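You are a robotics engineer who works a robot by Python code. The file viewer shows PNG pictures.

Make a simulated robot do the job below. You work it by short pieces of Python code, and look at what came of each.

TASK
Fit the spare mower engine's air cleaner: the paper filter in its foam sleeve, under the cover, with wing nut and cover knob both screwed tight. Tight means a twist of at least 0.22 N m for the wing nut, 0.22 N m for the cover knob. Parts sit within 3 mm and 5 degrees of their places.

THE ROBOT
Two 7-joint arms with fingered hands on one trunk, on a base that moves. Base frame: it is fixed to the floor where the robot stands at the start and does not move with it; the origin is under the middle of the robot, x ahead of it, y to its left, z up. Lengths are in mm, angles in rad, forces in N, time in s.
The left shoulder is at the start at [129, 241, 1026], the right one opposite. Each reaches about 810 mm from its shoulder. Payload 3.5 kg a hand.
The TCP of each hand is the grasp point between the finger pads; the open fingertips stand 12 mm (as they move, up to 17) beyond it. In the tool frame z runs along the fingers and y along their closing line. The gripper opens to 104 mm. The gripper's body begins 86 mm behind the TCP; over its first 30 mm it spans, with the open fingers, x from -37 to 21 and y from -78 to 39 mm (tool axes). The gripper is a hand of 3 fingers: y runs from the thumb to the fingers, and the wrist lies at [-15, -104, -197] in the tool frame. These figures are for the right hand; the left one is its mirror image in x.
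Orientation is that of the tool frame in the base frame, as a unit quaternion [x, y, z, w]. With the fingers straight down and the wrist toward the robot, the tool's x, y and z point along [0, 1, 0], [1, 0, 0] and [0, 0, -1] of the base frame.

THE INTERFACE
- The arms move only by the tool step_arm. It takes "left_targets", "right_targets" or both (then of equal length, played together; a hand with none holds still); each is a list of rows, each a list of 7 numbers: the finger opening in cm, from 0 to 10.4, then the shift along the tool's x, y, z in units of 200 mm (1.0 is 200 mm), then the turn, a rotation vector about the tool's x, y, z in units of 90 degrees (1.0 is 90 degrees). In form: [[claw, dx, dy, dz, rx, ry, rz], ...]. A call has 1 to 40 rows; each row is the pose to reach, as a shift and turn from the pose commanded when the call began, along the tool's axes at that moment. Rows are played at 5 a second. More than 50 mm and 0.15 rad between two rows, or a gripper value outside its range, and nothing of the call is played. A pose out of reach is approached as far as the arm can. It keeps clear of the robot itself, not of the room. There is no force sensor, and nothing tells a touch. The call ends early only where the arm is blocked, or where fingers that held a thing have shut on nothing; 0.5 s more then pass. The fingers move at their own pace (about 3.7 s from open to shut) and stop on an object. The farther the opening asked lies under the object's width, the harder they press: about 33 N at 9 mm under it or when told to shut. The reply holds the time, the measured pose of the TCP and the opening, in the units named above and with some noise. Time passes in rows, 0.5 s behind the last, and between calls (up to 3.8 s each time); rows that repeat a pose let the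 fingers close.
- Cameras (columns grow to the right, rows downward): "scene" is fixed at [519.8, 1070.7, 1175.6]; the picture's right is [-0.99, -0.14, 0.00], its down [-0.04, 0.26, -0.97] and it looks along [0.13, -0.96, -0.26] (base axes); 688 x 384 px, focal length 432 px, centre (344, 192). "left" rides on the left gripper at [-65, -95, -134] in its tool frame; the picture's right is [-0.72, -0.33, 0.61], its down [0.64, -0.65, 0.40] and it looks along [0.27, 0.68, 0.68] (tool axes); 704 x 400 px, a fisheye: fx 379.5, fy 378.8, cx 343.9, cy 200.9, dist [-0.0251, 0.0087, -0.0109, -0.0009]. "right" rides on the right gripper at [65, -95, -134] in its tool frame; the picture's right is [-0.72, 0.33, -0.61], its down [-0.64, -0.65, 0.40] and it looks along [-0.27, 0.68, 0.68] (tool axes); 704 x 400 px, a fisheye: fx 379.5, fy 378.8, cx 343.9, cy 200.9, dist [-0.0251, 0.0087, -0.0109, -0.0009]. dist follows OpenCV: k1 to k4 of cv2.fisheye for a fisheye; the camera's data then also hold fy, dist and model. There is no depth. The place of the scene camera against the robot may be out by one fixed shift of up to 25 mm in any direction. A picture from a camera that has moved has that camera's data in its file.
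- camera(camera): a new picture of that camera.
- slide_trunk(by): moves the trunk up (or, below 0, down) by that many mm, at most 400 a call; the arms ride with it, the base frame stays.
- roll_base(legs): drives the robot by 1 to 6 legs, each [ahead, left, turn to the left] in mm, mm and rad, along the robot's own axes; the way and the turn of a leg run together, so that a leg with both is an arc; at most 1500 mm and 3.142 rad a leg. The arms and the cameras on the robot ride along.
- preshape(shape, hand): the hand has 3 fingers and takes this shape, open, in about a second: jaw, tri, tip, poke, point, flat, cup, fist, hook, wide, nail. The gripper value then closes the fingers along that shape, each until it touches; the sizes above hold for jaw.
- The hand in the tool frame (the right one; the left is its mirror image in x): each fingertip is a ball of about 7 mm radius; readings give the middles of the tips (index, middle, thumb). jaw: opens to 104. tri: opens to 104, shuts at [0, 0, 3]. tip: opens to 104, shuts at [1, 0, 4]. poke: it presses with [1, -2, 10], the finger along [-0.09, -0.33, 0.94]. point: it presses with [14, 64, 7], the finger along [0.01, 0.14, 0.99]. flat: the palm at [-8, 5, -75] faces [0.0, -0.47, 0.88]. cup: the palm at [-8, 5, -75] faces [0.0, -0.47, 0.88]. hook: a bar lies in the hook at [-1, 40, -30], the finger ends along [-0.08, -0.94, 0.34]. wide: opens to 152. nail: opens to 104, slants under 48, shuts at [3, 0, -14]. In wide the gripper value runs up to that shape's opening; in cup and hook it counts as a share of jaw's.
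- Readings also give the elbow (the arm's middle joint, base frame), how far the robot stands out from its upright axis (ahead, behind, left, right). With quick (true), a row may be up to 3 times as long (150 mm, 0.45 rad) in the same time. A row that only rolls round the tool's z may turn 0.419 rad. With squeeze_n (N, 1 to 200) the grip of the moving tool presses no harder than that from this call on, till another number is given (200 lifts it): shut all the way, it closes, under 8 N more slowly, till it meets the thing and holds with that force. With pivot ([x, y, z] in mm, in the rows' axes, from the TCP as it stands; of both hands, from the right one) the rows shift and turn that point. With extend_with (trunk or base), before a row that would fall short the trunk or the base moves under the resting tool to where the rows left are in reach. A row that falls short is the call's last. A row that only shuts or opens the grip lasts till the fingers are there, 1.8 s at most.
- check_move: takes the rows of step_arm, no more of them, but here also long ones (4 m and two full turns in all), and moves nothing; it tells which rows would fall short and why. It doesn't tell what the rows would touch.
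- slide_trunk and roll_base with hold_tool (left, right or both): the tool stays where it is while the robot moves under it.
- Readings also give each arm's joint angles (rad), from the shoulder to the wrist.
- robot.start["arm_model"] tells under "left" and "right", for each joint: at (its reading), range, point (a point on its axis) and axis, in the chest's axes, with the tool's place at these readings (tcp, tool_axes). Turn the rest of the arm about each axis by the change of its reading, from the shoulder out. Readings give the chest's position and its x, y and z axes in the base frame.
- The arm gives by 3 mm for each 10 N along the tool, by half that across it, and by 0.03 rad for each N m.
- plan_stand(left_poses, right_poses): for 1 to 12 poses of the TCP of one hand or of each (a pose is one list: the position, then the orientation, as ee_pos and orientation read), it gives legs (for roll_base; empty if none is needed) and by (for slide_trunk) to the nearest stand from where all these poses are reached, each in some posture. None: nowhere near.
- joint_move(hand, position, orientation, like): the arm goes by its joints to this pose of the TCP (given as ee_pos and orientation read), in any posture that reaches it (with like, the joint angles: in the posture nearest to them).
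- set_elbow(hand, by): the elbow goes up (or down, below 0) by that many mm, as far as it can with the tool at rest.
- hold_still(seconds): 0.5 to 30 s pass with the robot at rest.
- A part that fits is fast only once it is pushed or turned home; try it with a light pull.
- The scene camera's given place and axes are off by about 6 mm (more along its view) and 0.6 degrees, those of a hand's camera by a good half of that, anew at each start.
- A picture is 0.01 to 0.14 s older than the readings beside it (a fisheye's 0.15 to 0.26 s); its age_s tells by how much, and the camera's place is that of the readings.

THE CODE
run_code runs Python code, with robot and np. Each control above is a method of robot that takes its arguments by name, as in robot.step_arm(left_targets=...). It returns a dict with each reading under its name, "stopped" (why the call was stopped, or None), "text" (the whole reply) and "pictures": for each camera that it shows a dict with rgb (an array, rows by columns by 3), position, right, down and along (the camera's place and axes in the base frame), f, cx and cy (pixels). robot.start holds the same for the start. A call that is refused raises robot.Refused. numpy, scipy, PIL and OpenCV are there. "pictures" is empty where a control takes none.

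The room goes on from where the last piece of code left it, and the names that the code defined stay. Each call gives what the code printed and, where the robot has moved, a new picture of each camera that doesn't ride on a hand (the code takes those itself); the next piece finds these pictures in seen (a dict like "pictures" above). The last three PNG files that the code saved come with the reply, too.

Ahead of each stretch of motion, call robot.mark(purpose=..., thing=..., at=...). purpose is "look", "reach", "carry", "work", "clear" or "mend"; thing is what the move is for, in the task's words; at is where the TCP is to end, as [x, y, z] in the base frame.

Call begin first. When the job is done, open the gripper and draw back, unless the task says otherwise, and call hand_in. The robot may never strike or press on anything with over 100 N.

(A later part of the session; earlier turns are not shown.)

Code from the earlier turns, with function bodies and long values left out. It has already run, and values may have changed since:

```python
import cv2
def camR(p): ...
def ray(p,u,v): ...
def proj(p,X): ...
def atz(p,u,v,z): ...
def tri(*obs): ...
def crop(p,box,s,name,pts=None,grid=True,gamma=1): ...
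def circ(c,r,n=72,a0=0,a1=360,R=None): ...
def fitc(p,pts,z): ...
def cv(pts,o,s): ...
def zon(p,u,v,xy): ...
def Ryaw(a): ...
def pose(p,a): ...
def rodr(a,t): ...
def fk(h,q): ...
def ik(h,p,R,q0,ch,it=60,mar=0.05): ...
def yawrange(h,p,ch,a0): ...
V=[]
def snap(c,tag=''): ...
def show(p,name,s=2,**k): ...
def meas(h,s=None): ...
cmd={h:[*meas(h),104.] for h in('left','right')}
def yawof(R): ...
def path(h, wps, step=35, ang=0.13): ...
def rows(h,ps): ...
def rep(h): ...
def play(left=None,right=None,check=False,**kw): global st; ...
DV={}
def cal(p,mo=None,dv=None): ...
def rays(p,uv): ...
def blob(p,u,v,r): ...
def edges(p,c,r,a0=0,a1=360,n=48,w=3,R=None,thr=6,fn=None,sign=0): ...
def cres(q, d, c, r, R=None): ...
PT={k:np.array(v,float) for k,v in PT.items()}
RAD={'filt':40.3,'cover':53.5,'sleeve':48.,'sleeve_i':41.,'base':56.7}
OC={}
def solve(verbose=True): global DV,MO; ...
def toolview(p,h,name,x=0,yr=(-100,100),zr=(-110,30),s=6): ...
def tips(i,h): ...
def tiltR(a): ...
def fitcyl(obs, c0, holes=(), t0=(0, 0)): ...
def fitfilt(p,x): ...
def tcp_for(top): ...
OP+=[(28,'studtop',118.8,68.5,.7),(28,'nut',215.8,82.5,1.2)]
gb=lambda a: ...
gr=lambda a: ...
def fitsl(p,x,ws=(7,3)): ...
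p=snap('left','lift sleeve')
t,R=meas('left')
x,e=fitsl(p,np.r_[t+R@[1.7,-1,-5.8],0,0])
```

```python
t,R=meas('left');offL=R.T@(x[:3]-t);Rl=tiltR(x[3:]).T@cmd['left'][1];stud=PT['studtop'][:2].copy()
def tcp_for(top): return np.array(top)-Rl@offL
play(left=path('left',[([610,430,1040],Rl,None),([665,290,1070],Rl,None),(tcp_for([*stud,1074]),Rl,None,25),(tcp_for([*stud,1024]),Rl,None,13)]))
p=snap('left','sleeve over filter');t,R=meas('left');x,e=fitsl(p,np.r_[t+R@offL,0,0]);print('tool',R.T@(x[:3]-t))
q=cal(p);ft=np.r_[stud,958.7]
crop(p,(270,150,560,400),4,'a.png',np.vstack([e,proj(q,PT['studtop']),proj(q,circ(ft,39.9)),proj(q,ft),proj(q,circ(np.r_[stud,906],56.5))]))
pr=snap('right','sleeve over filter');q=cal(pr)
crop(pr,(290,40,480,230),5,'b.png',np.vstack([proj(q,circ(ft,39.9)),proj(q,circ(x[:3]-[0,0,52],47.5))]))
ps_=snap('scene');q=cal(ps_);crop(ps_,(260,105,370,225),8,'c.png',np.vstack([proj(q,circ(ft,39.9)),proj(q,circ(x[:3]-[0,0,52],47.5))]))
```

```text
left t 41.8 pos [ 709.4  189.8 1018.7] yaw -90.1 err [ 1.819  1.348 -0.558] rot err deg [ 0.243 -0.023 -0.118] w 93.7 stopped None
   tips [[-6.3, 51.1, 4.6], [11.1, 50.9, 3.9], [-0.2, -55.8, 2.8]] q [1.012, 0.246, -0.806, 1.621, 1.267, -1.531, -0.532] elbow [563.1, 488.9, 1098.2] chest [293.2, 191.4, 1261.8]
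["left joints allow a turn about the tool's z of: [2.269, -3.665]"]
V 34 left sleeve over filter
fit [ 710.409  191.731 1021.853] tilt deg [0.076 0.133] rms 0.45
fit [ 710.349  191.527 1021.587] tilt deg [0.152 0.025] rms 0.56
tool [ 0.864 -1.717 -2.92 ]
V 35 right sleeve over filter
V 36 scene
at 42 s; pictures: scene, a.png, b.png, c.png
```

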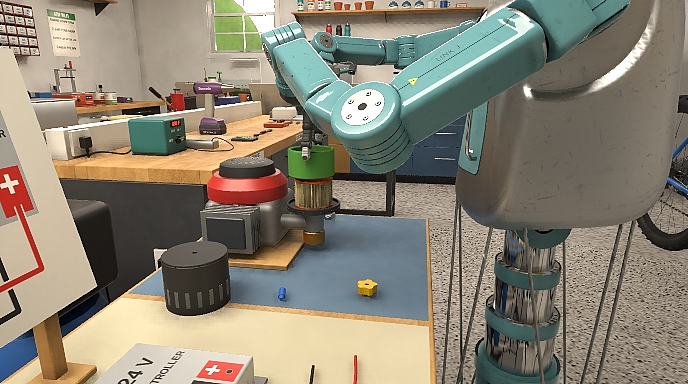

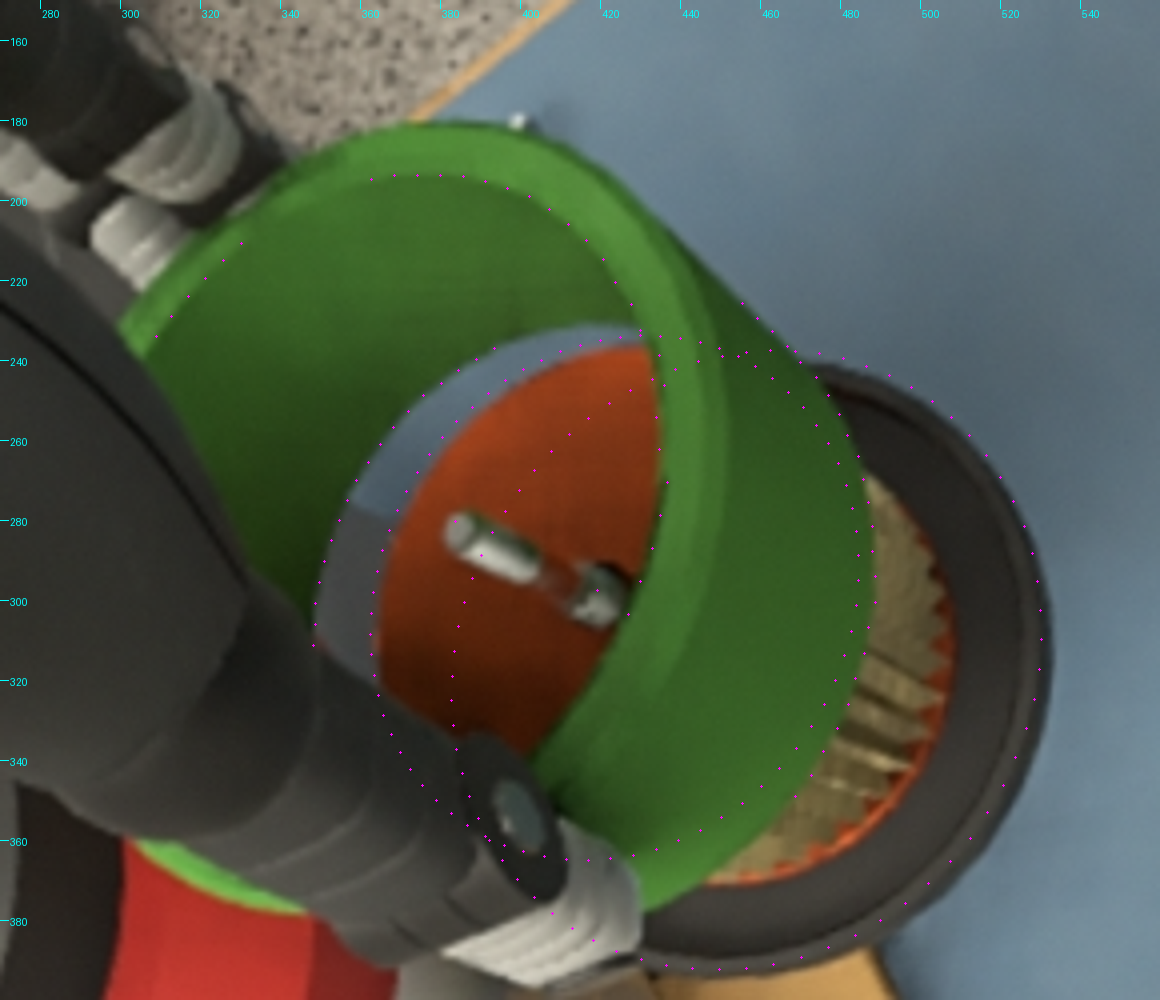

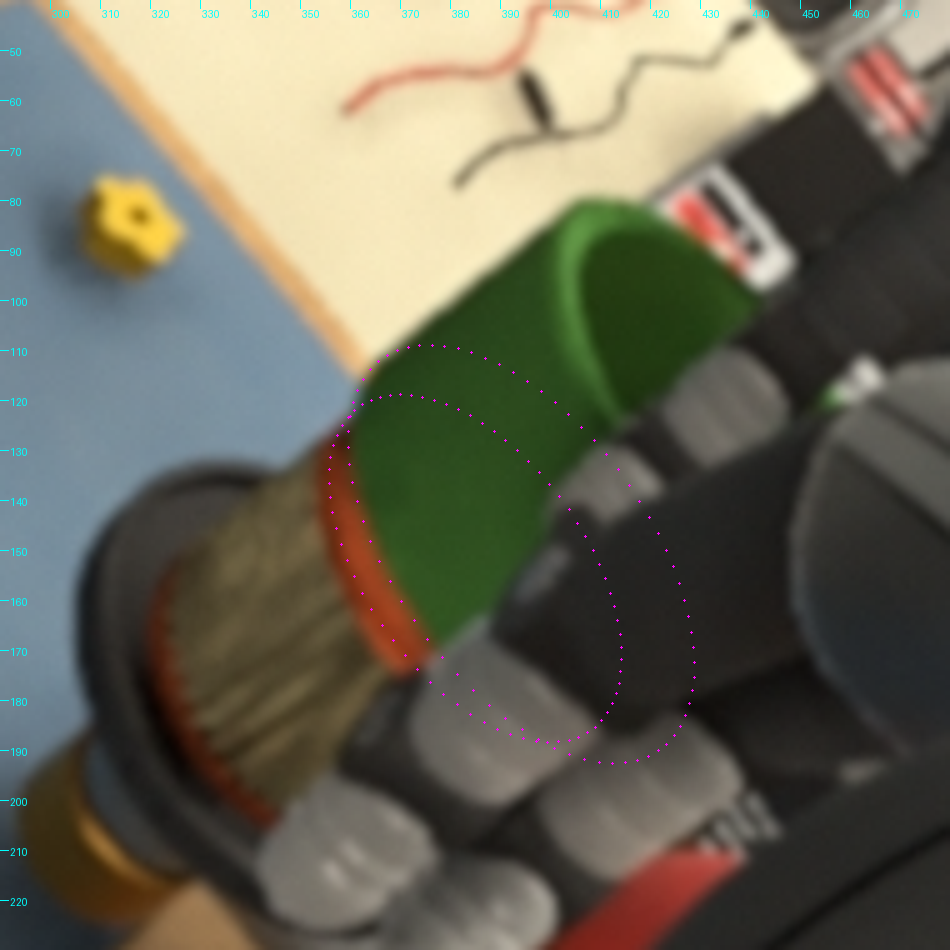

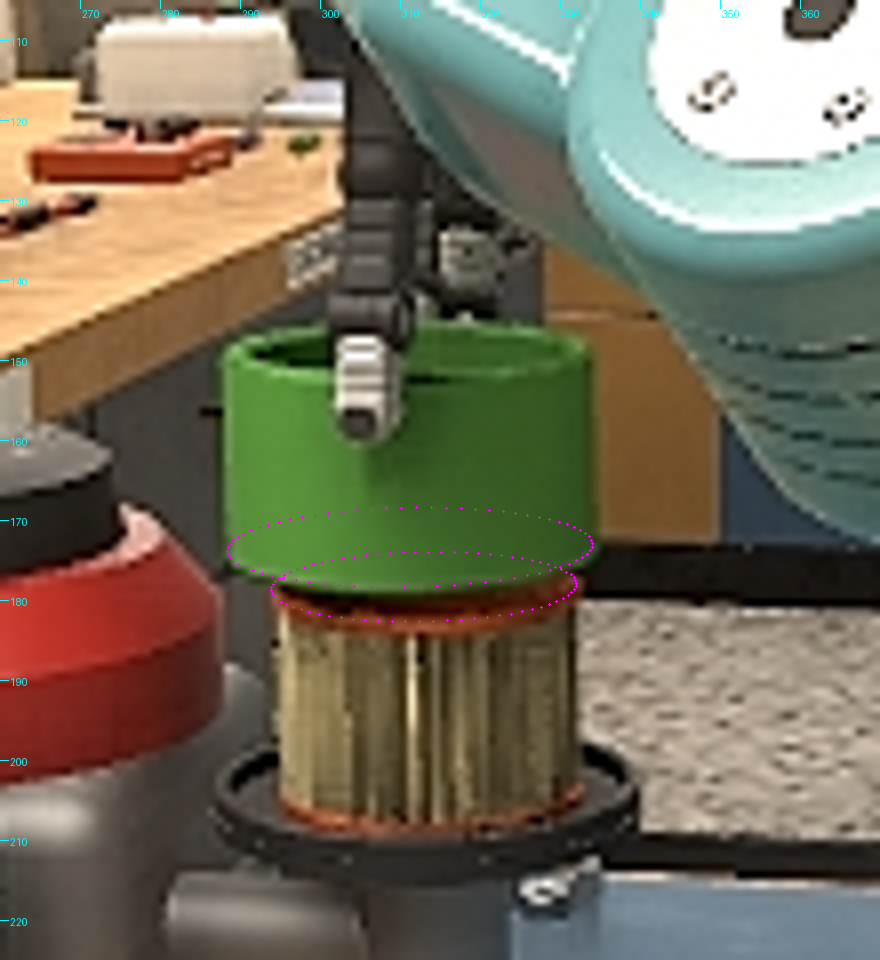

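```python
offL=R.T@(x[:3]-t);e34=e
c0=cmd['left'][0]+[-3.3,-1.0,0]
play(left=path('left',[(c0+[0,0,-3],None,None),(c0+[0,0,-17],None,None,2.5)]))
def lookS(tag):
    global x,e
    p=snap('left',tag);t,R=meas('left');q=cal(p)
    crop(p,(270,150,560,400),4,'a.png',np.vstack([e34,proj(q,PT['studtop'])]))
    crop(snap('scene'),(260,105,370,225),8,'c.png')
lookS('sleeve start')
```

```text
left t 43.5 pos [ 704.5  186.9 1000.5] yaw -90.1 err [ 0.219 -0.552 -1.758] rot err deg [ 0.243 -0.023 -0.118] w 93.6 stopped None
   tips [[-6.3, 51.1, 4.6], [11.1, 50.9, 3.9], [-0.2, -55.8, 2.8]] q [0.977, 0.251, -0.822, 1.628, 1.244, -1.503, -0.543] elbow [555.7, 485.2, 1089.5] chest [293.2, 191.5, 1261.8]
["left joints allow a turn about the tool's z of: [2.269, -1.745]"]
V 37 left sleeve start
V 38 scene
at 44 s; pictures: scene, a.png, c.png
```

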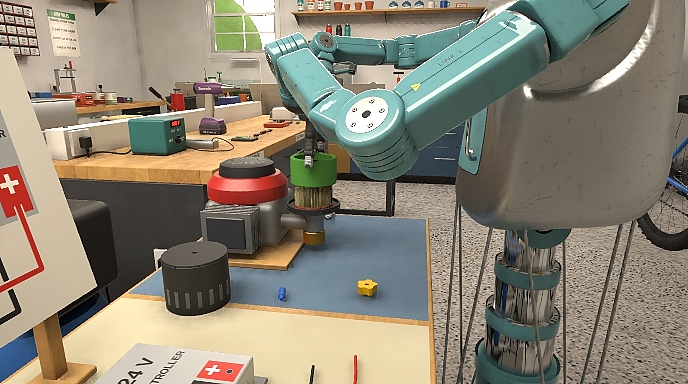

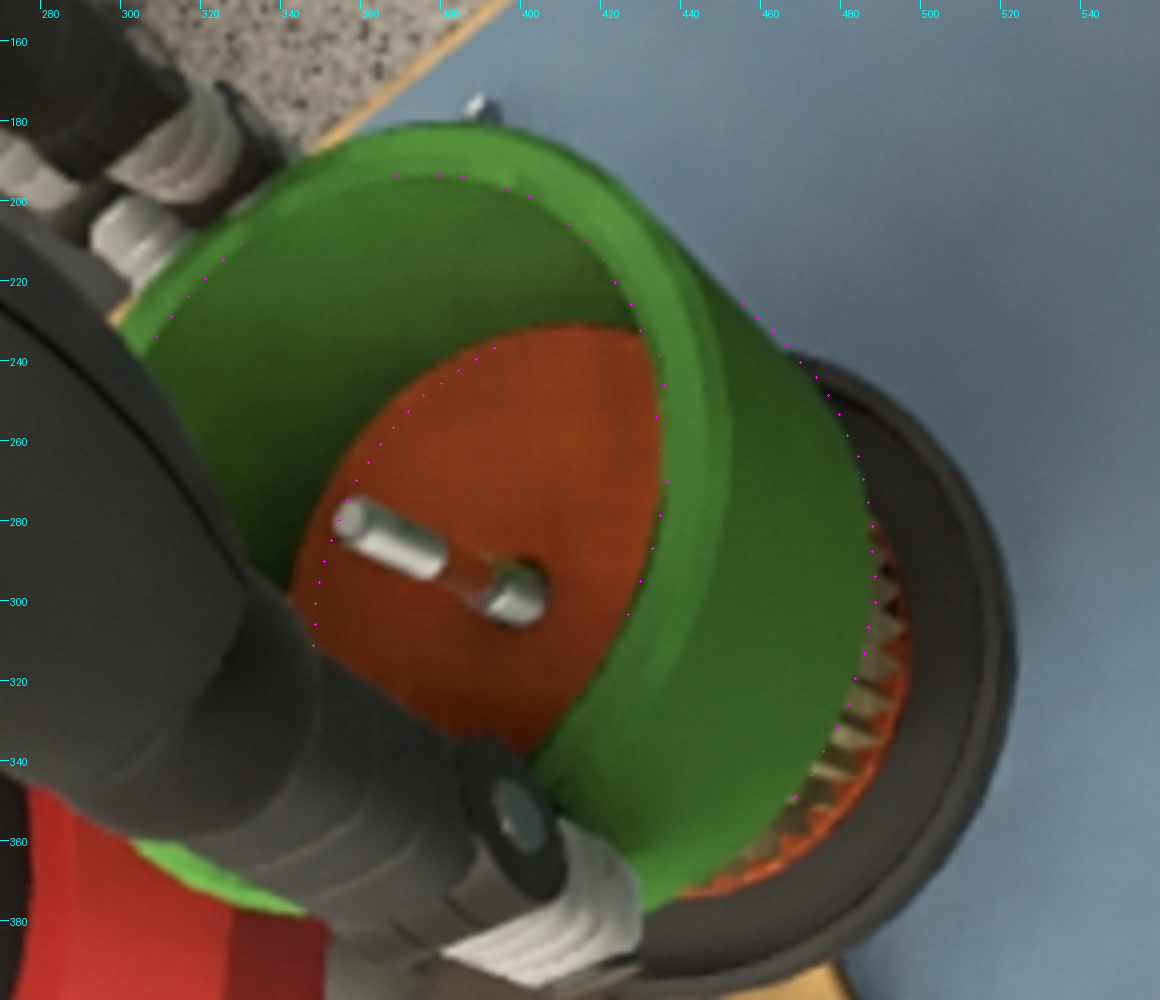

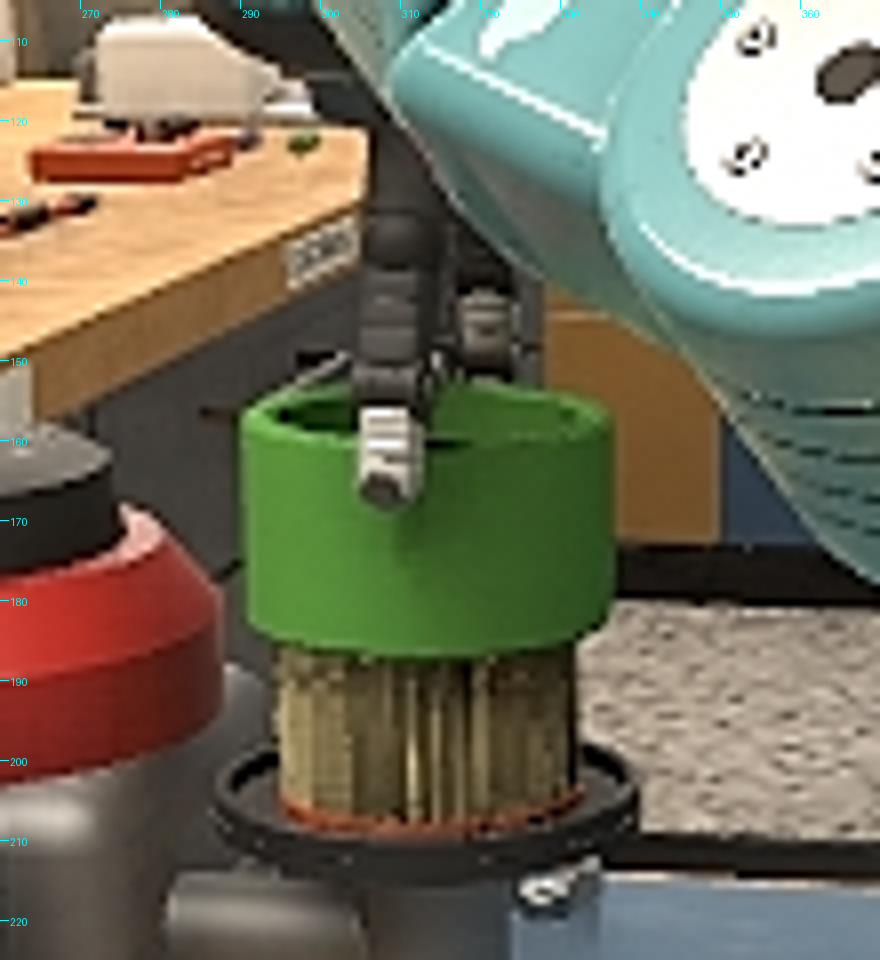

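```python
robot.mark(purpose='work',thing='foam sleeve',at=[704.3,187.5,950])
c0=cmd['left'][0].copy()
play(left=path('left',[([c0[0],c0[1]+.3,960],None,None,5)]))
lookS('sleeve down')
```

```text
left t 46.3 pos [704.1 186.5 959.2] yaw -90.2 err [-0.181 -1.252 -0.8  ] rot err deg [ 0.127 -0.024 -0.231] w 94.6 stopped None
   tips [[-5.6, 52.4, 5.2], [10.7, 51.5, 5.0], [-0.2, -55.8, 2.8]] q [0.911, 0.258, -0.85, 1.59, 1.206, -1.431, -0.613] elbow [542.9, 488.4, 1072.7] chest [293.5, 191.6, 1261.8]
["left joints allow a turn about the tool's z of: [2.269, -1.92]"]
V 39 left sleeve down
V 40 scene
at 46 s; pictures: scene, a.png, c.png
```

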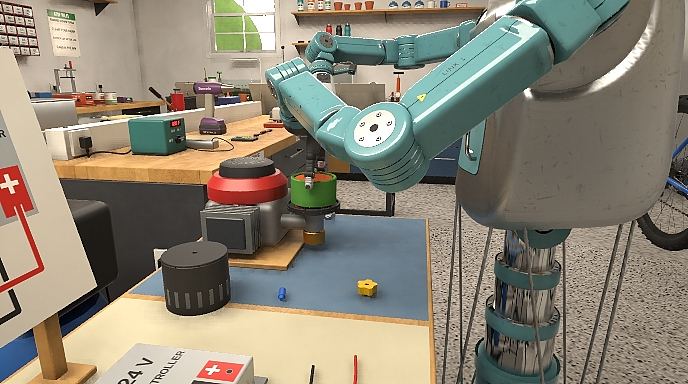

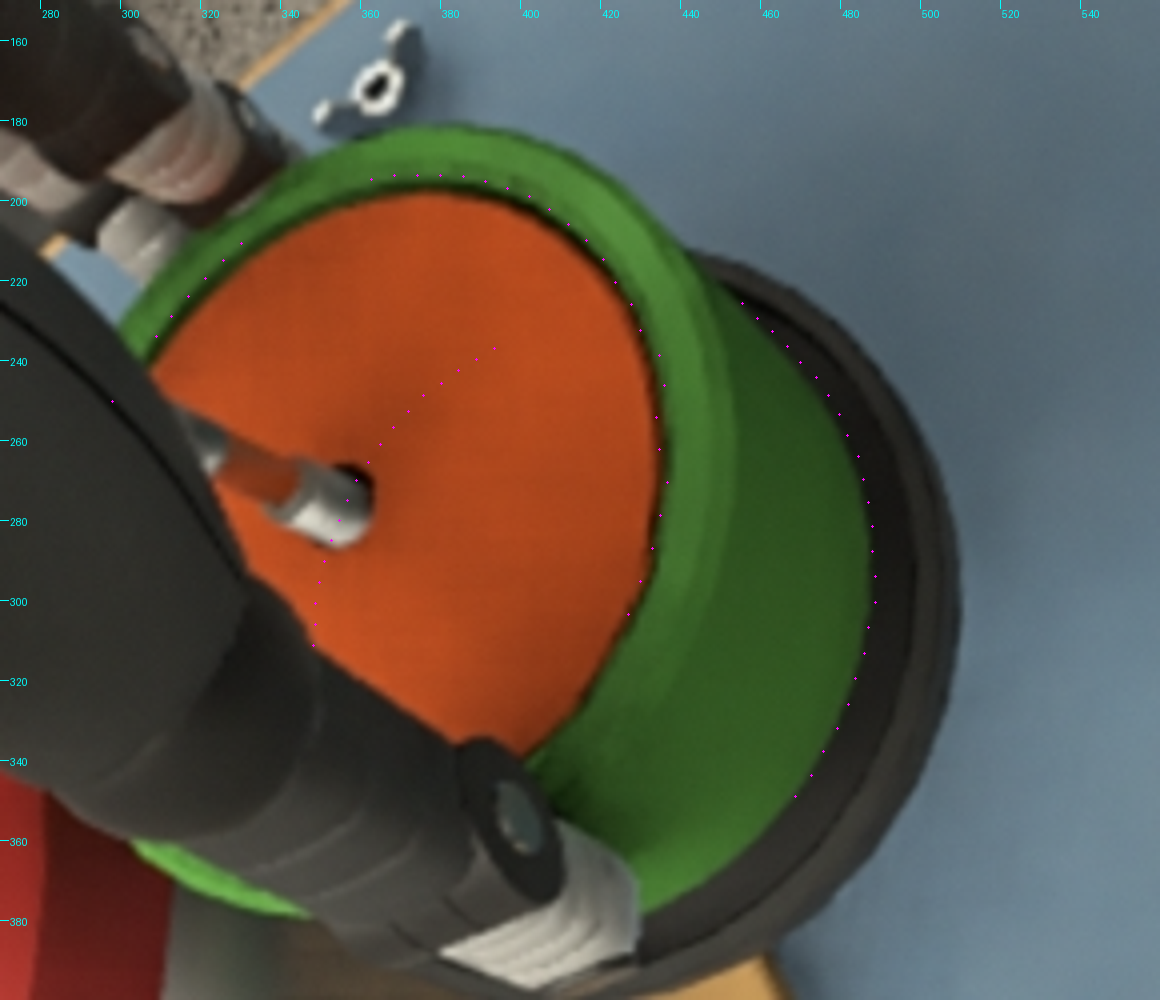

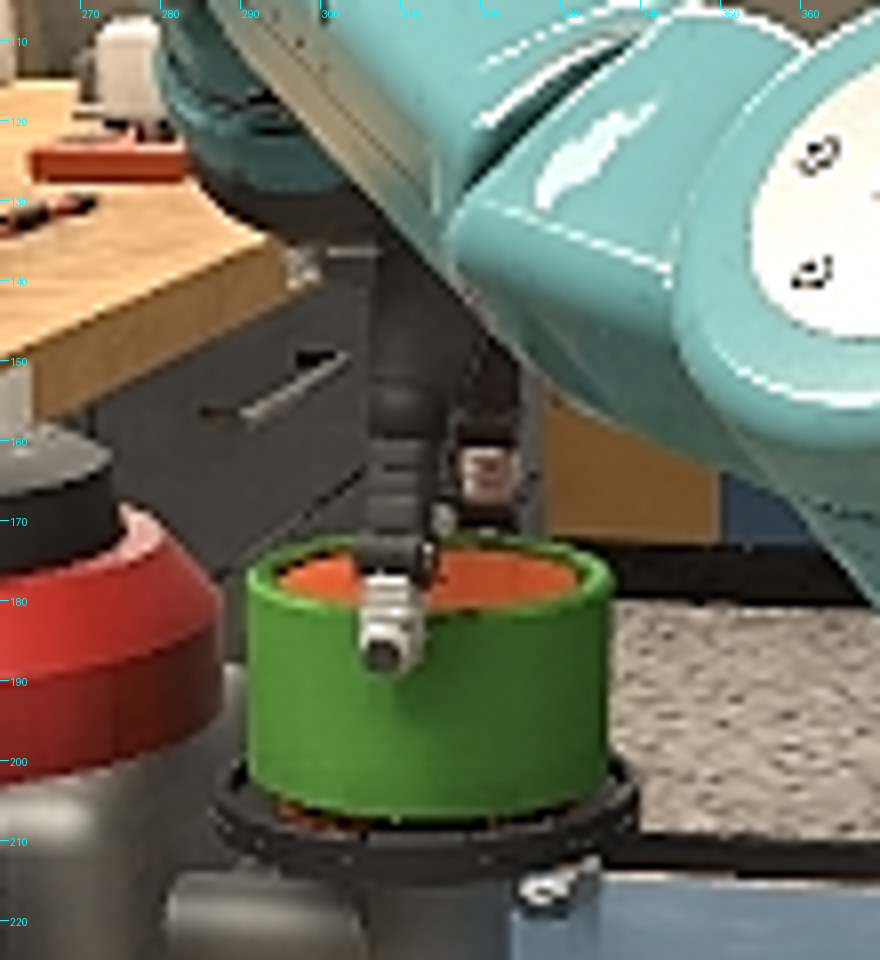

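```python
c0=cmd['left'][0].copy()
play(left=path('left',[([c0[0],c0[1],950],None,None,2.5)]))
lookS('sleeve home');crop(snap('right','sleeve home'),(290,90,440,230),6,'b.png')
```

```text
left t 47.4 pos [704.1 186.8 951.7] yaw -90.1 err [-0.181 -0.952  1.7  ] rot err deg [ 0.243 -0.138 -0.117] w 94.3 stopped None
   tips [[-5.6, 52.4, 5.2], [11.4, 50.3, 5.2], [-0.2, -55.8, 2.8]] q [0.899, 0.257, -0.857, 1.576, 1.197, -1.417, -0.627] elbow [539.2, 488.6, 1074.2] chest [293.1, 191.6, 1261.9]
["left joints allow a turn about the tool's z of: [2.269, -1.92]"]
V 41 left sleeve home
V 42 scene 
V 43 right sleeve home
at 47 s; pictures: scene, a.png, c.png, b.png
```

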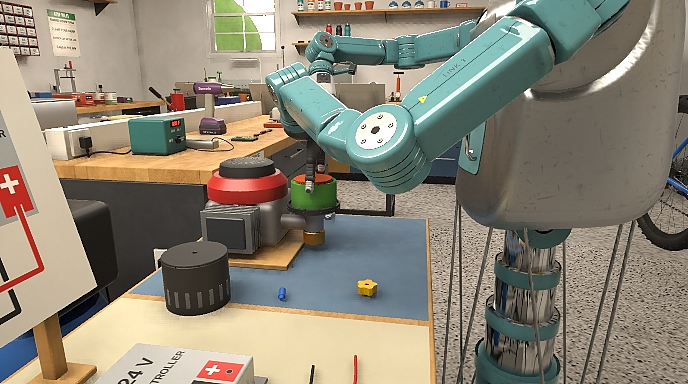

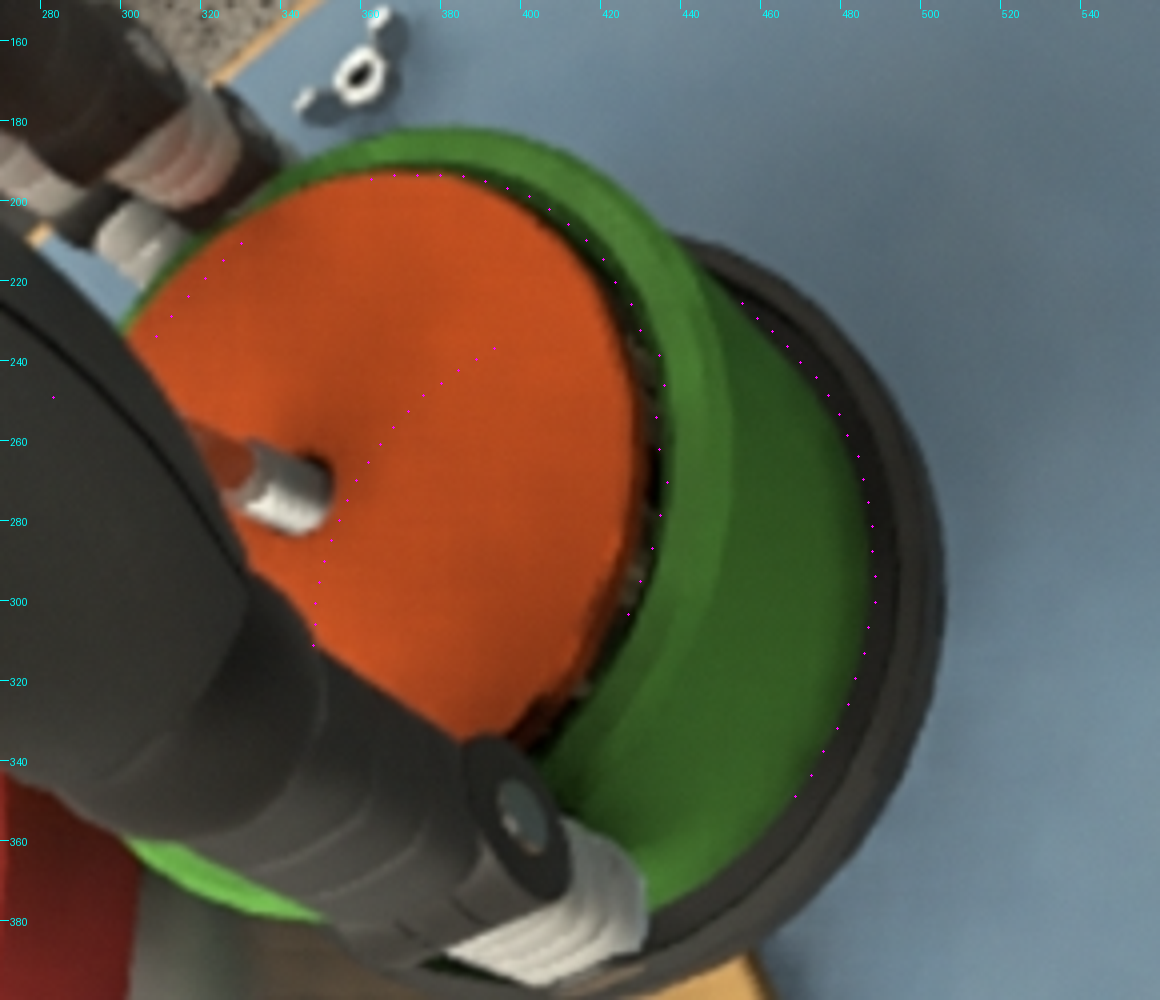

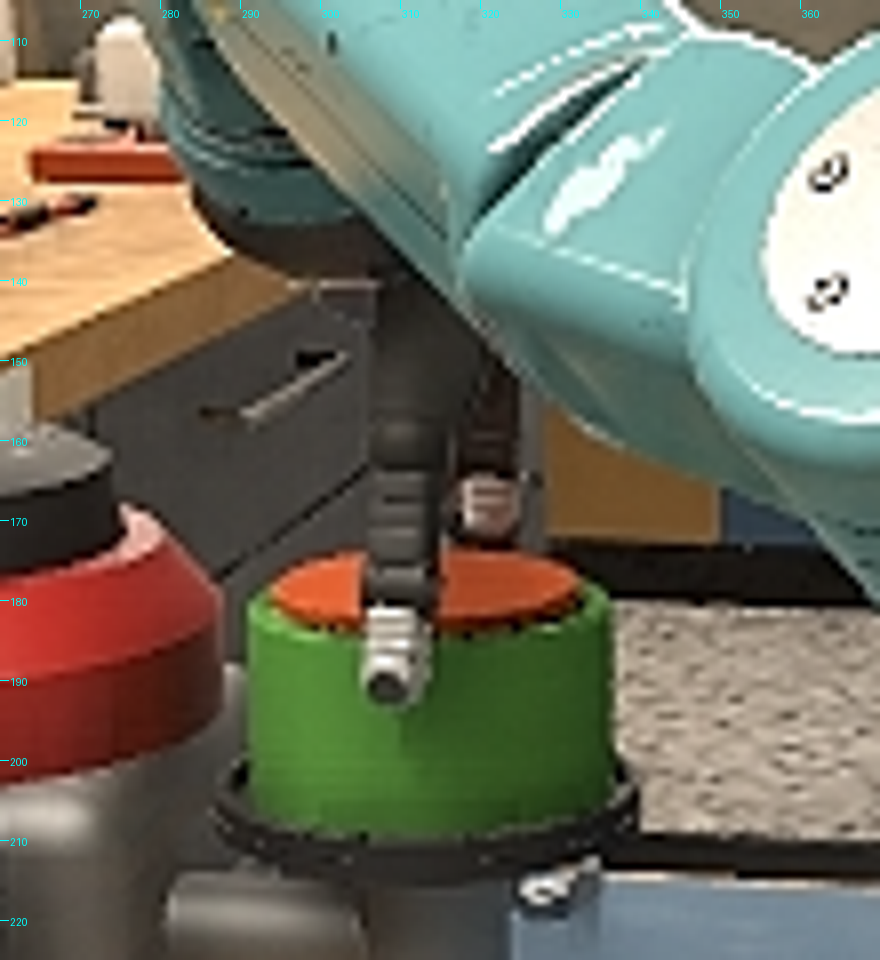

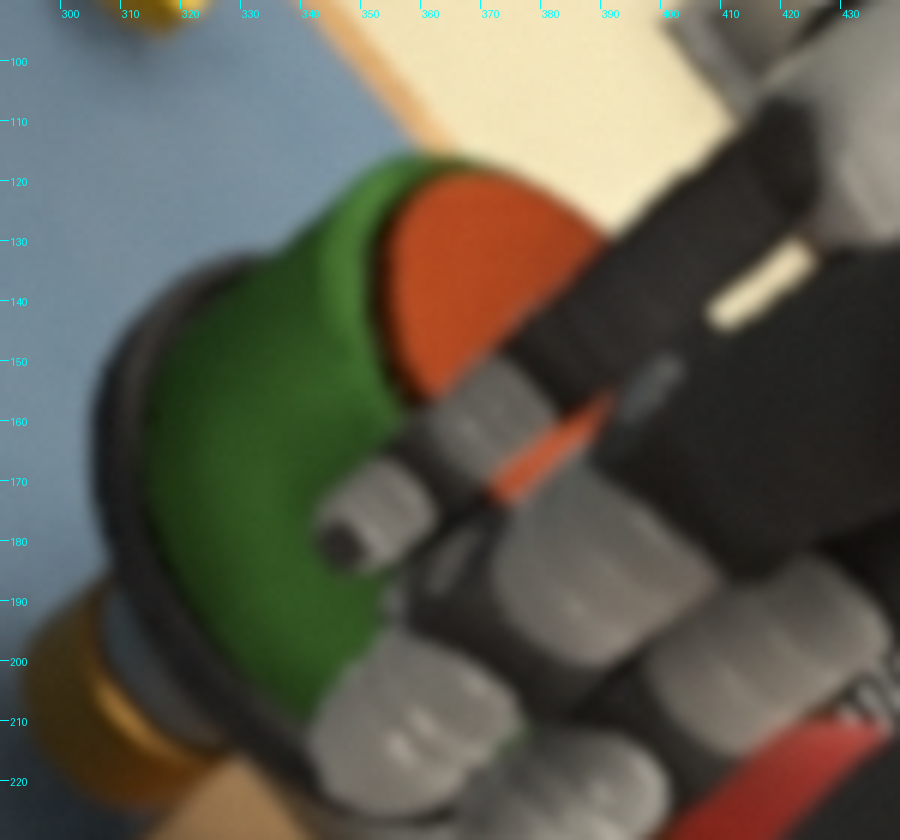

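```python
c0=cmd['left'][0].copy()
ps=path('left',[([c0[0],c0[1],952],None,112),(None,None,112),([705,189,1035],-90,118,28),([780,315,1025],-80,128,38),([855,438,945],-65,128,35)])
r=play(left=ps+path('left',[([855,438,875],-65,128,1000)],ang=3),check=True)
if 'every row is in reach' in r['text']:
    robot.mark(purpose='clear',thing='foam sleeve',at=[855,438,945])
    play(left=ps);show(snap('left','wait over cover'),'a.png')
crop(V[41],(330,140,385,190),16,'b.png');crop(V[43],(175,305,230,355),16,'c.png')
```

```text
15 rows: every row is in reach
left fingertips at the last pose, as now bent (base frame): [[873.0, 388.0, 869.0], [886.0, 396.0, 869.0], [832.0, 488.0, 871.0]]
left t 50.8 pos [857.8 439.2 941.4] yaw -65.3 err [ 2.8  1.2 -3.6] rot err deg [ 0.087  0.137 -0.29 ] w 128.6 stopped None
   tips [[-6.5, 69.9, -4.6], [10.6, 71.0, -2.8], [0.3, -70.5, -5.5]] q [1.037, 0.487, -0.595, 0.967, 1.302, -1.358, -1.018] elbow [550.1, 559.8, 1120.8] chest [293.0, 191.3, 1261.8]
["left joints allow a turn about the tool's z of: [0.349, -2.967]"]
V 44 left wait over cover
at 51 s; pictures: scene, a.png, b.png, c.png
```

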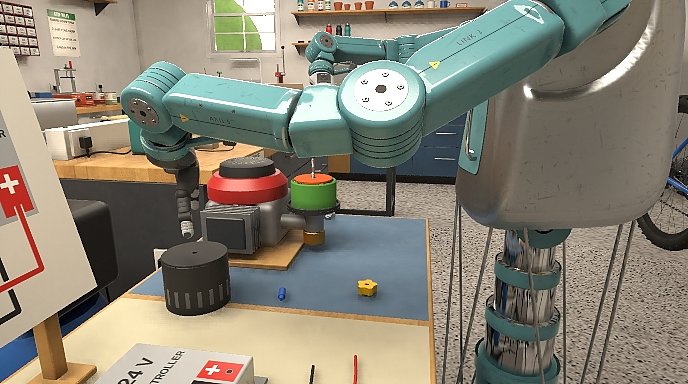

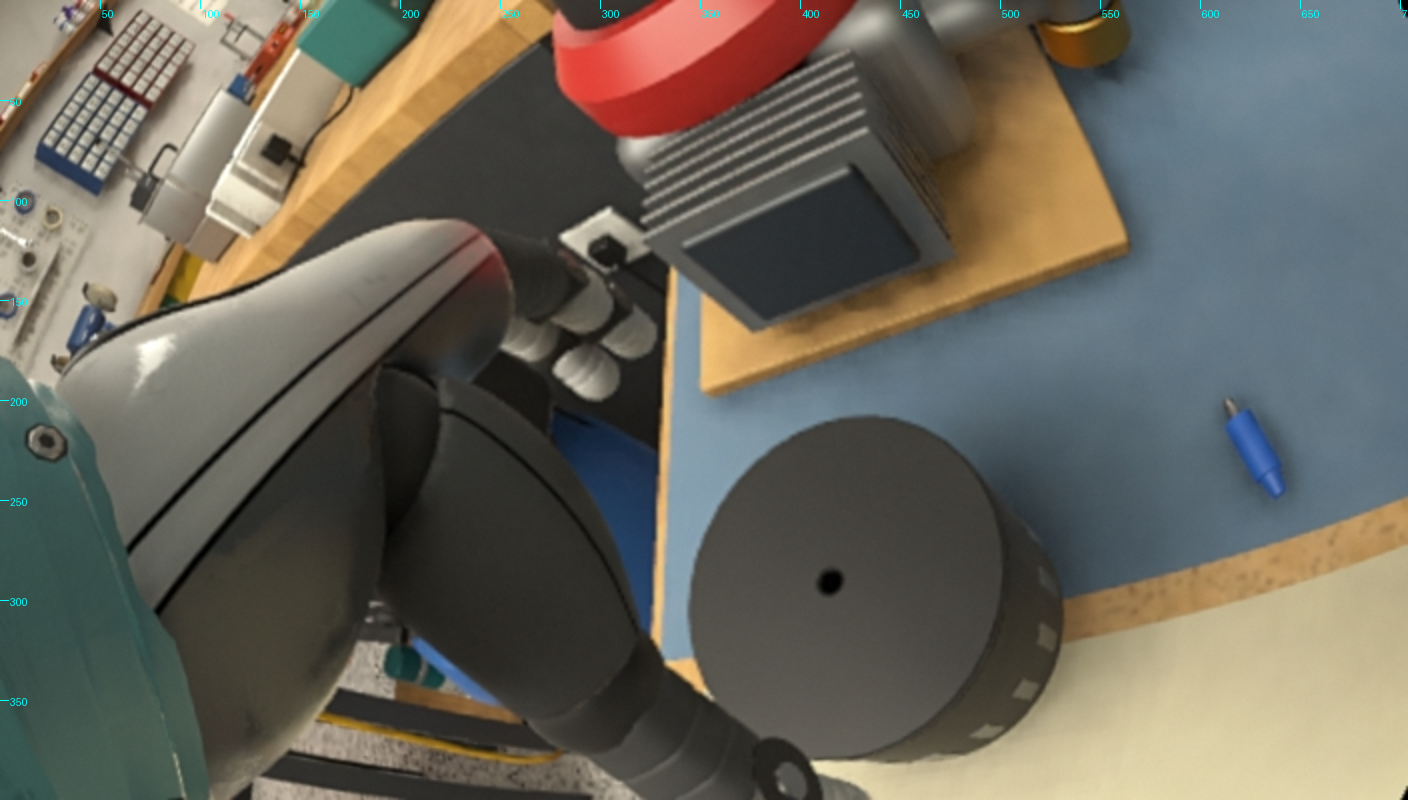

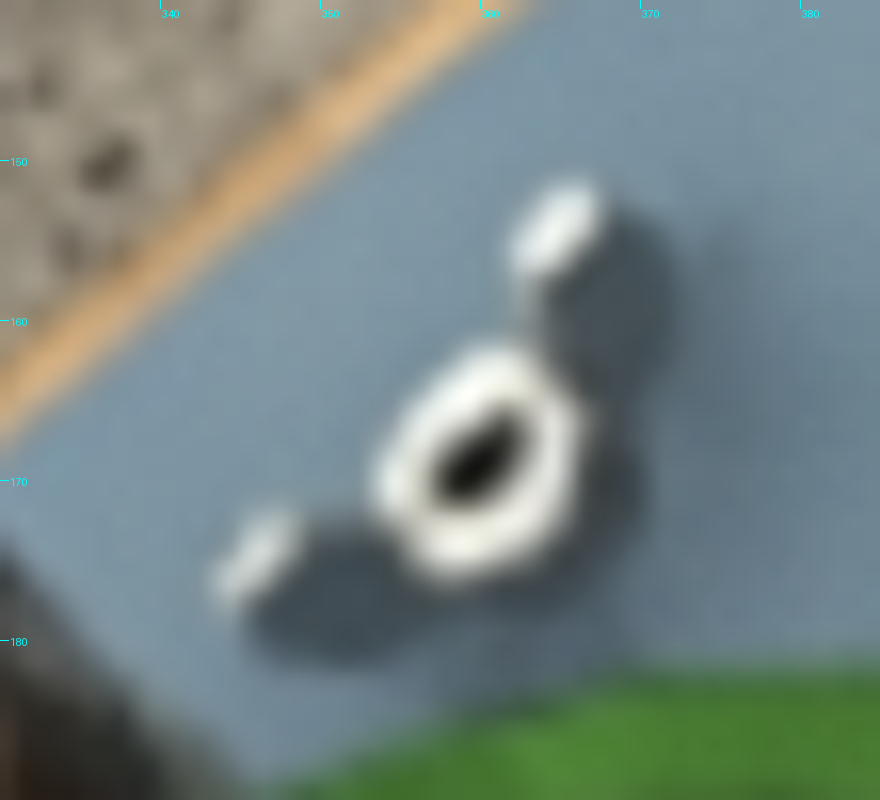

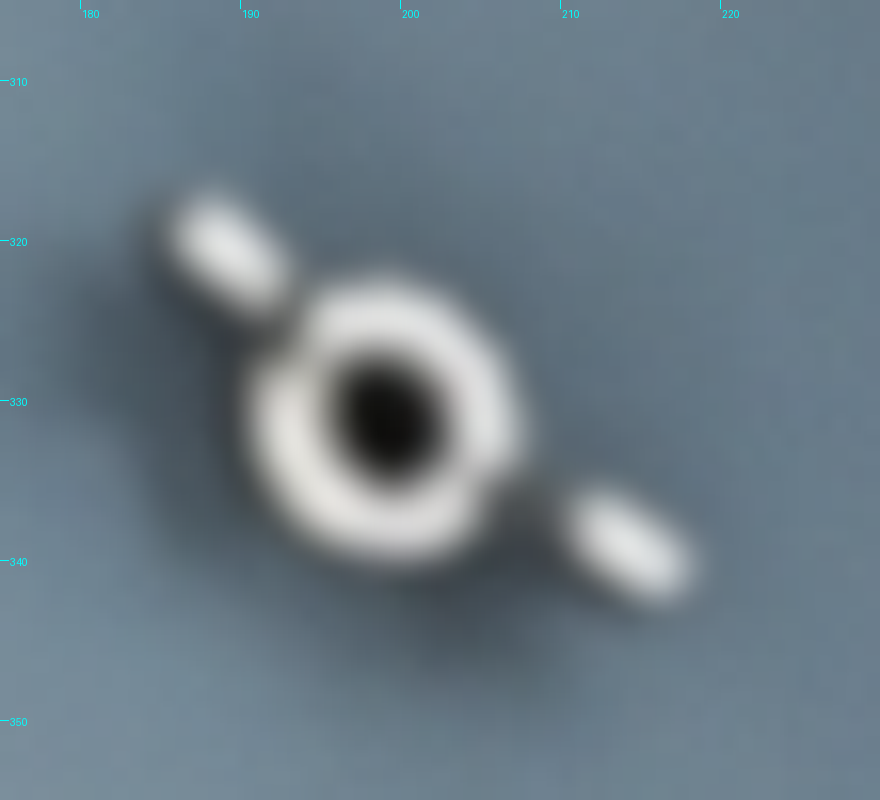

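```python
import inspect
PT['wingA']=np.array([699.,-19,817]);PT['wingB']=np.array([728.,-14,817])
OP+=[(41,'nut',*blob(V[41],360,168.7,4),.5),(39,'nut',*blob(V[39],364,172,4),.5),(41,'wingA',364.7,154.3,.7),(41,'wingB',346.1,175,.7),(26,'wingA',189,320.7,.7),(26,'wingB',214.4,339.2,.7),(2,'wingB',244.5,208.8,.7),(2,'wingA',237,225.3,.7),
(34,'studtop',384.8,282.3,.7),(37,'studtop',357.3,279.7,.7),(44,'cover',*blob(V[44],415,291,10),.5),(44,'woodA',563,119,1.5)]
OP=[o for o in OP if not(o[0]==28 and o[1]=='nut')]
solve(False);OC[44,'cover']=edges(V[44],PT['cover'],RAD['cover'],110,360,w=4)
solve()
d=PT['wingB']-PT['wingA'];print('wing dir',np.degrees(np.arctan2(d[1],d[0])),np.linalg.norm(d))
q=cal(V[26]);z=PT['nut'][2];print('hub',fitc(q,cv([(243,410),(380,270),(527,425),(400,565)],(175,305),16),z),'hole',fitc(q,cv([(325,410),(380,350),(455,425),(395,495)],(175,305),16),z))
q=cal(V[41]);n=np.array([-d[1],d[0],0])/np.linalg.norm(d[:2]);a=d/np.linalg.norm(d)
for u,v in cv([(680,300),(600,195),(350,668),(240,625),(430,630),(630,385)],(330,140),16):
    o,dd=ray(q,u,v);X=o+dd*((PT['nut']+1.5*n-o)@n)/(dd@n);print(round((X-PT['nut'])@a,1),round(X[2],1))
print('hub bottom',zon(q,330+620/16,140+560/16,PT['nut'][:2]+[-2,7.7]))
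print({i:DV[i][3:].round(1) for i in DV})
```

```text
pt 0 cover [-0.066  0.849]
  pt 4 studbase [0.782 0.368]
  pt 28 studtop [-0.136  2.409]
  pt 34 studtop [-0.829 -1.084]
  c 0 filt 48 mean 0.31 sd 0.54;  c 1 filt 48 mean 0.16 sd 0.31;  c 2 filt 37 mean 0.02 sd 0.27;  c 5 filt 47 mean -0.12 sd 0.42;  c 1 cover 47 mean 0.33 sd 0.74;  c 3 cover 42 mean -0.01 sd 0.44;  c 4 cover 47 mean -0.01 sd 0.47;  c 0 sleeve_i 30 mean 0.02 sd 0.27;  c 1 sleeve_i 30 mean 0.02 sd 0.26;  c 3 sleeve_i 30 mean 0.10 sd 0.46;  c 5 sleeve_i 27 mean -0.49 sd 0.46;  c 9 filt2 47 mean 0.31 sd 0.69;  c 11 filt2 33 mean -0.06 sd 0.65;  c 28 sleeve_i 33 mean 0.05 sd 0.42;  c 44 cover 48 mean -0.00 sd 0.60;  tip 5 [0.633 1.318]
  tip 5 [-1.821 -0.454]
  tip 9 [ 0.429 -0.618]
  tip 9 [ 0.084 -0.614]
  tip 12 [-0.071  0.703]
  tip 12 [ 0.335 -0.077]
  tip 8 [-3.739 -3.107]
  tip 8 [-4.298  0.837]
  tip 11 [0.156 0.722]
  tip 11 [ 1.235 -0.827]
  tip 18 [ 0.313 -0.632]
  tip 18 [ 0.44  -0.494]
  tip 28 [ 1.276 -0.343]
  tip 28 [ 1.879 -0.969]
  tip 29 [ 0.326 -0.723]

scene [-0.008  0.154  0.204] [-2.527  6.756 18.777] +- [1.852 2.251 2.126]
left [-0.194  0.252  0.236] [-2.03   0.818  0.045] +- [0.721 0.805 0.962]
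right [ 0.039 -0.139  0.172] [-4.586  2.037 -1.63 ] +- [0.647 0.683 0.707]
filt [555.6 267.6 858.8] +- [0.4 0.5 0.6]
knob [576.7 379.7 820.1] +- [0.5 0.6 0.7]
studbase [707.3 189.9 912.2] +- [0.5 0.5 0.9]
studtop [707.  190.  999.5] +- [0.5 0.5 0.9]
nut [712.5 -16.8 808.3] +- [0.7 0.7 1. ]
woodA [737.8 307.5 811. ] +- [0.9 0.9 1.1]
woodB [729.6  70.2 810.3] +- [1.6 1.2 2.4]
cover [855.2 436.4 885.3] +- [0.8 0.7 1. ]
sleeve [560.2 581.5 854.2] +- [0.6 0.6 0.8]
base [707.3 189.9 909. ] +- [  0.6   0.6 300. ]
matc [476.1 451.8 800.2] +- [0.7 0.9 0.9]
filt2 [620.5 222.7 858.8] +- [0.5 0.6 0.7]
wingA [697.  -19.8 817.6] +- [0.8 0.8 1.3]
wingB [726.8 -14.7 817.7] +- [0.8 0.8 1.4]
{'filt': np.float64(39.77), 'cover': np.float64(51.45), 'sleeve': np.float64(47.22), 'sleeve_i': np.float64(40.09), 'base': np.float64(56.7), 'filt2': np.float64(39.81)}
wing dir 9.720945986479375 30.220577628946504
hub (array([712.   , -17.009]), np.float64(9.19), np.float64(0.02)) hole (array([712.407, -17.073]), np.float64(4.37), np.float64(0.14))
-17.8 806.6
-19.4 818.4
16.1 806.4
18.4 816.5
10.6 803.2
-11.1 804.7
hub bottom [709.433  -9.356 800.37 ]
{1: array([-0.1, -0.1,  0.1]), 2: array([ 0. , -0.2,  0.3]), 3: array([-0.2,  0. , -0.2]), 4: array([ 0.3,  0.4, -0.1]), 5: array([ 0.2,  0.1, -0. ]), 8: array([-0.1, -0. , -0. ]), 11: array([ 0.1, -0.2, -0. ]), 13: array([-0.3, -0.3,  0.1]), 15: array([0. , 0.4, 0.1]), 17: array([-0.3, -0.4, -0. ]), 21: array([ 0.4,  0.3, -0.1]), 26: array([-0. , -0.1, -0.1]), 28: array([-0.7, -0.2,  0.4]), 34: array([-0.7, -1. ,  0.1]), 37: array([ 0.3,  0.4, -0.1]), 39: array([ 0.1, -0.1, -0. ]), 41: array([0. , 0.2, 0. ]), 44: array([ 0.3,  0.7, -0.2])}
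at 51 s; pictures: none, as the robot has not moved
```

```python
robot.mark(purpose='reach',thing='wing nut',at=[711,-17,812])
play(right=path('right',[([711,-17,880],99.7,32,40),([711,-17,836],99.7,32,22)]))
p=snap('right','over nut');q=cal(p);t,R=meas('right')
crop(p,(250,200,420,370),6,'a.png',np.vstack([proj(q,[PT['nut'],PT['wingA'],PT['wingB']]),proj(q,tips(p['i'],'right'))]))
crop(snap('scene'),(300,170,360,230),12,'b.png')
```

```text
right t 52.4 pos [711.  -14.6 836.7] yaw 99.9 err [0.  2.4 0.7] rot err deg [-0.134  0.219  0.17 ] w 32.7 stopped None
   tips [[6.6, 22.6, 4.1], [-11.7, 22.3, 3.2], [-0.2, -24.2, 2.0]] q [1.133, 0.777, -1.503, 1.335, 1.963, -1.014, -1.461] elbow [516.8, -239.1, 1143.1] chest [293.2, 191.4, 1261.7]
["right joints allow a turn about the tool's z of: [0.698, -2.094]"]
V 45 right over nut
V 46 scene
at 52 s; pictures: scene, a.png, b.png
```

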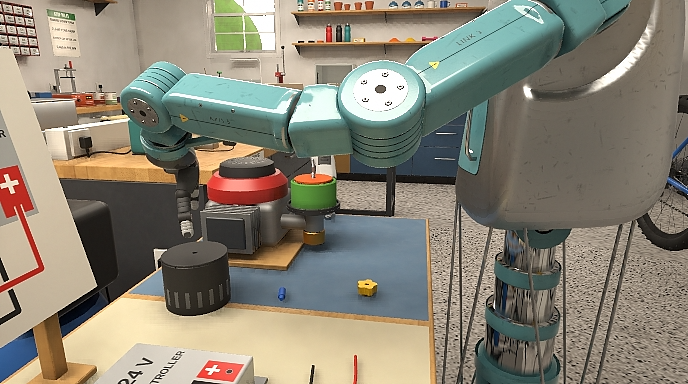

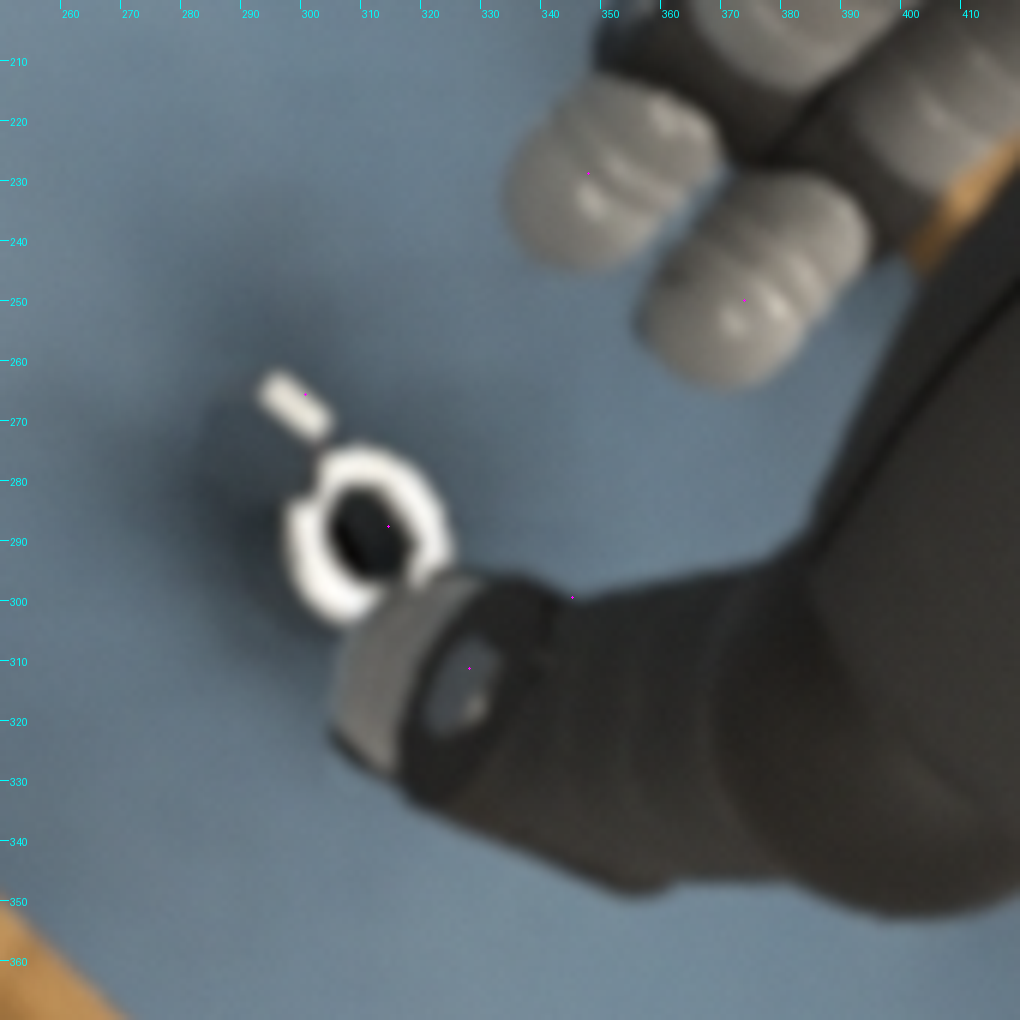

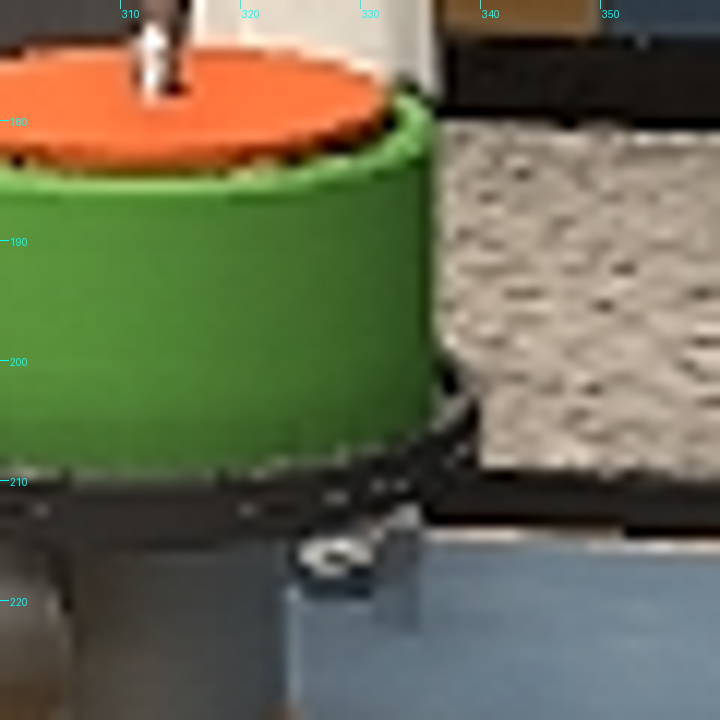

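```python
play(right=path('right',[([711,-17.8,820],None,None,8),([711,-17.8,811.5],None,None,4.5)]))
p=snap('right','at nut');q=cal(p);t,R=meas('right')
crop(p,(270,190,420,340),7,'a.png',np.vstack([proj(q,[PT['nut'],PT['wingA'],PT['wingB']]),proj(q,tips(p['i'],'right'))]))
print(R.T@(PT['nut']-t))
```

```text
right t 53.7 pos [711.1 -16.7 812.2] yaw 99.8 err [0.1 1.1 0.7] rot err deg [-0.134  0.219  0.056] w 32.7 stopped None
   tips [[6.6, 22.6, 4.1], [-11.7, 22.3, 3.2], [-0.2, -24.2, 2.0]] q [1.107, 0.74, -1.529, 1.258, 1.991, -0.986, -1.529] elbow [521.3, -231.3, 1132.9] chest [293.3, 191.4, 1261.3]
["right joints allow a turn about the tool's z of: [0.524, -1.92]"]
V 47 right at nut
[-1.42  -0.346  3.854]
at 54 s; pictures: scene, a.png
```

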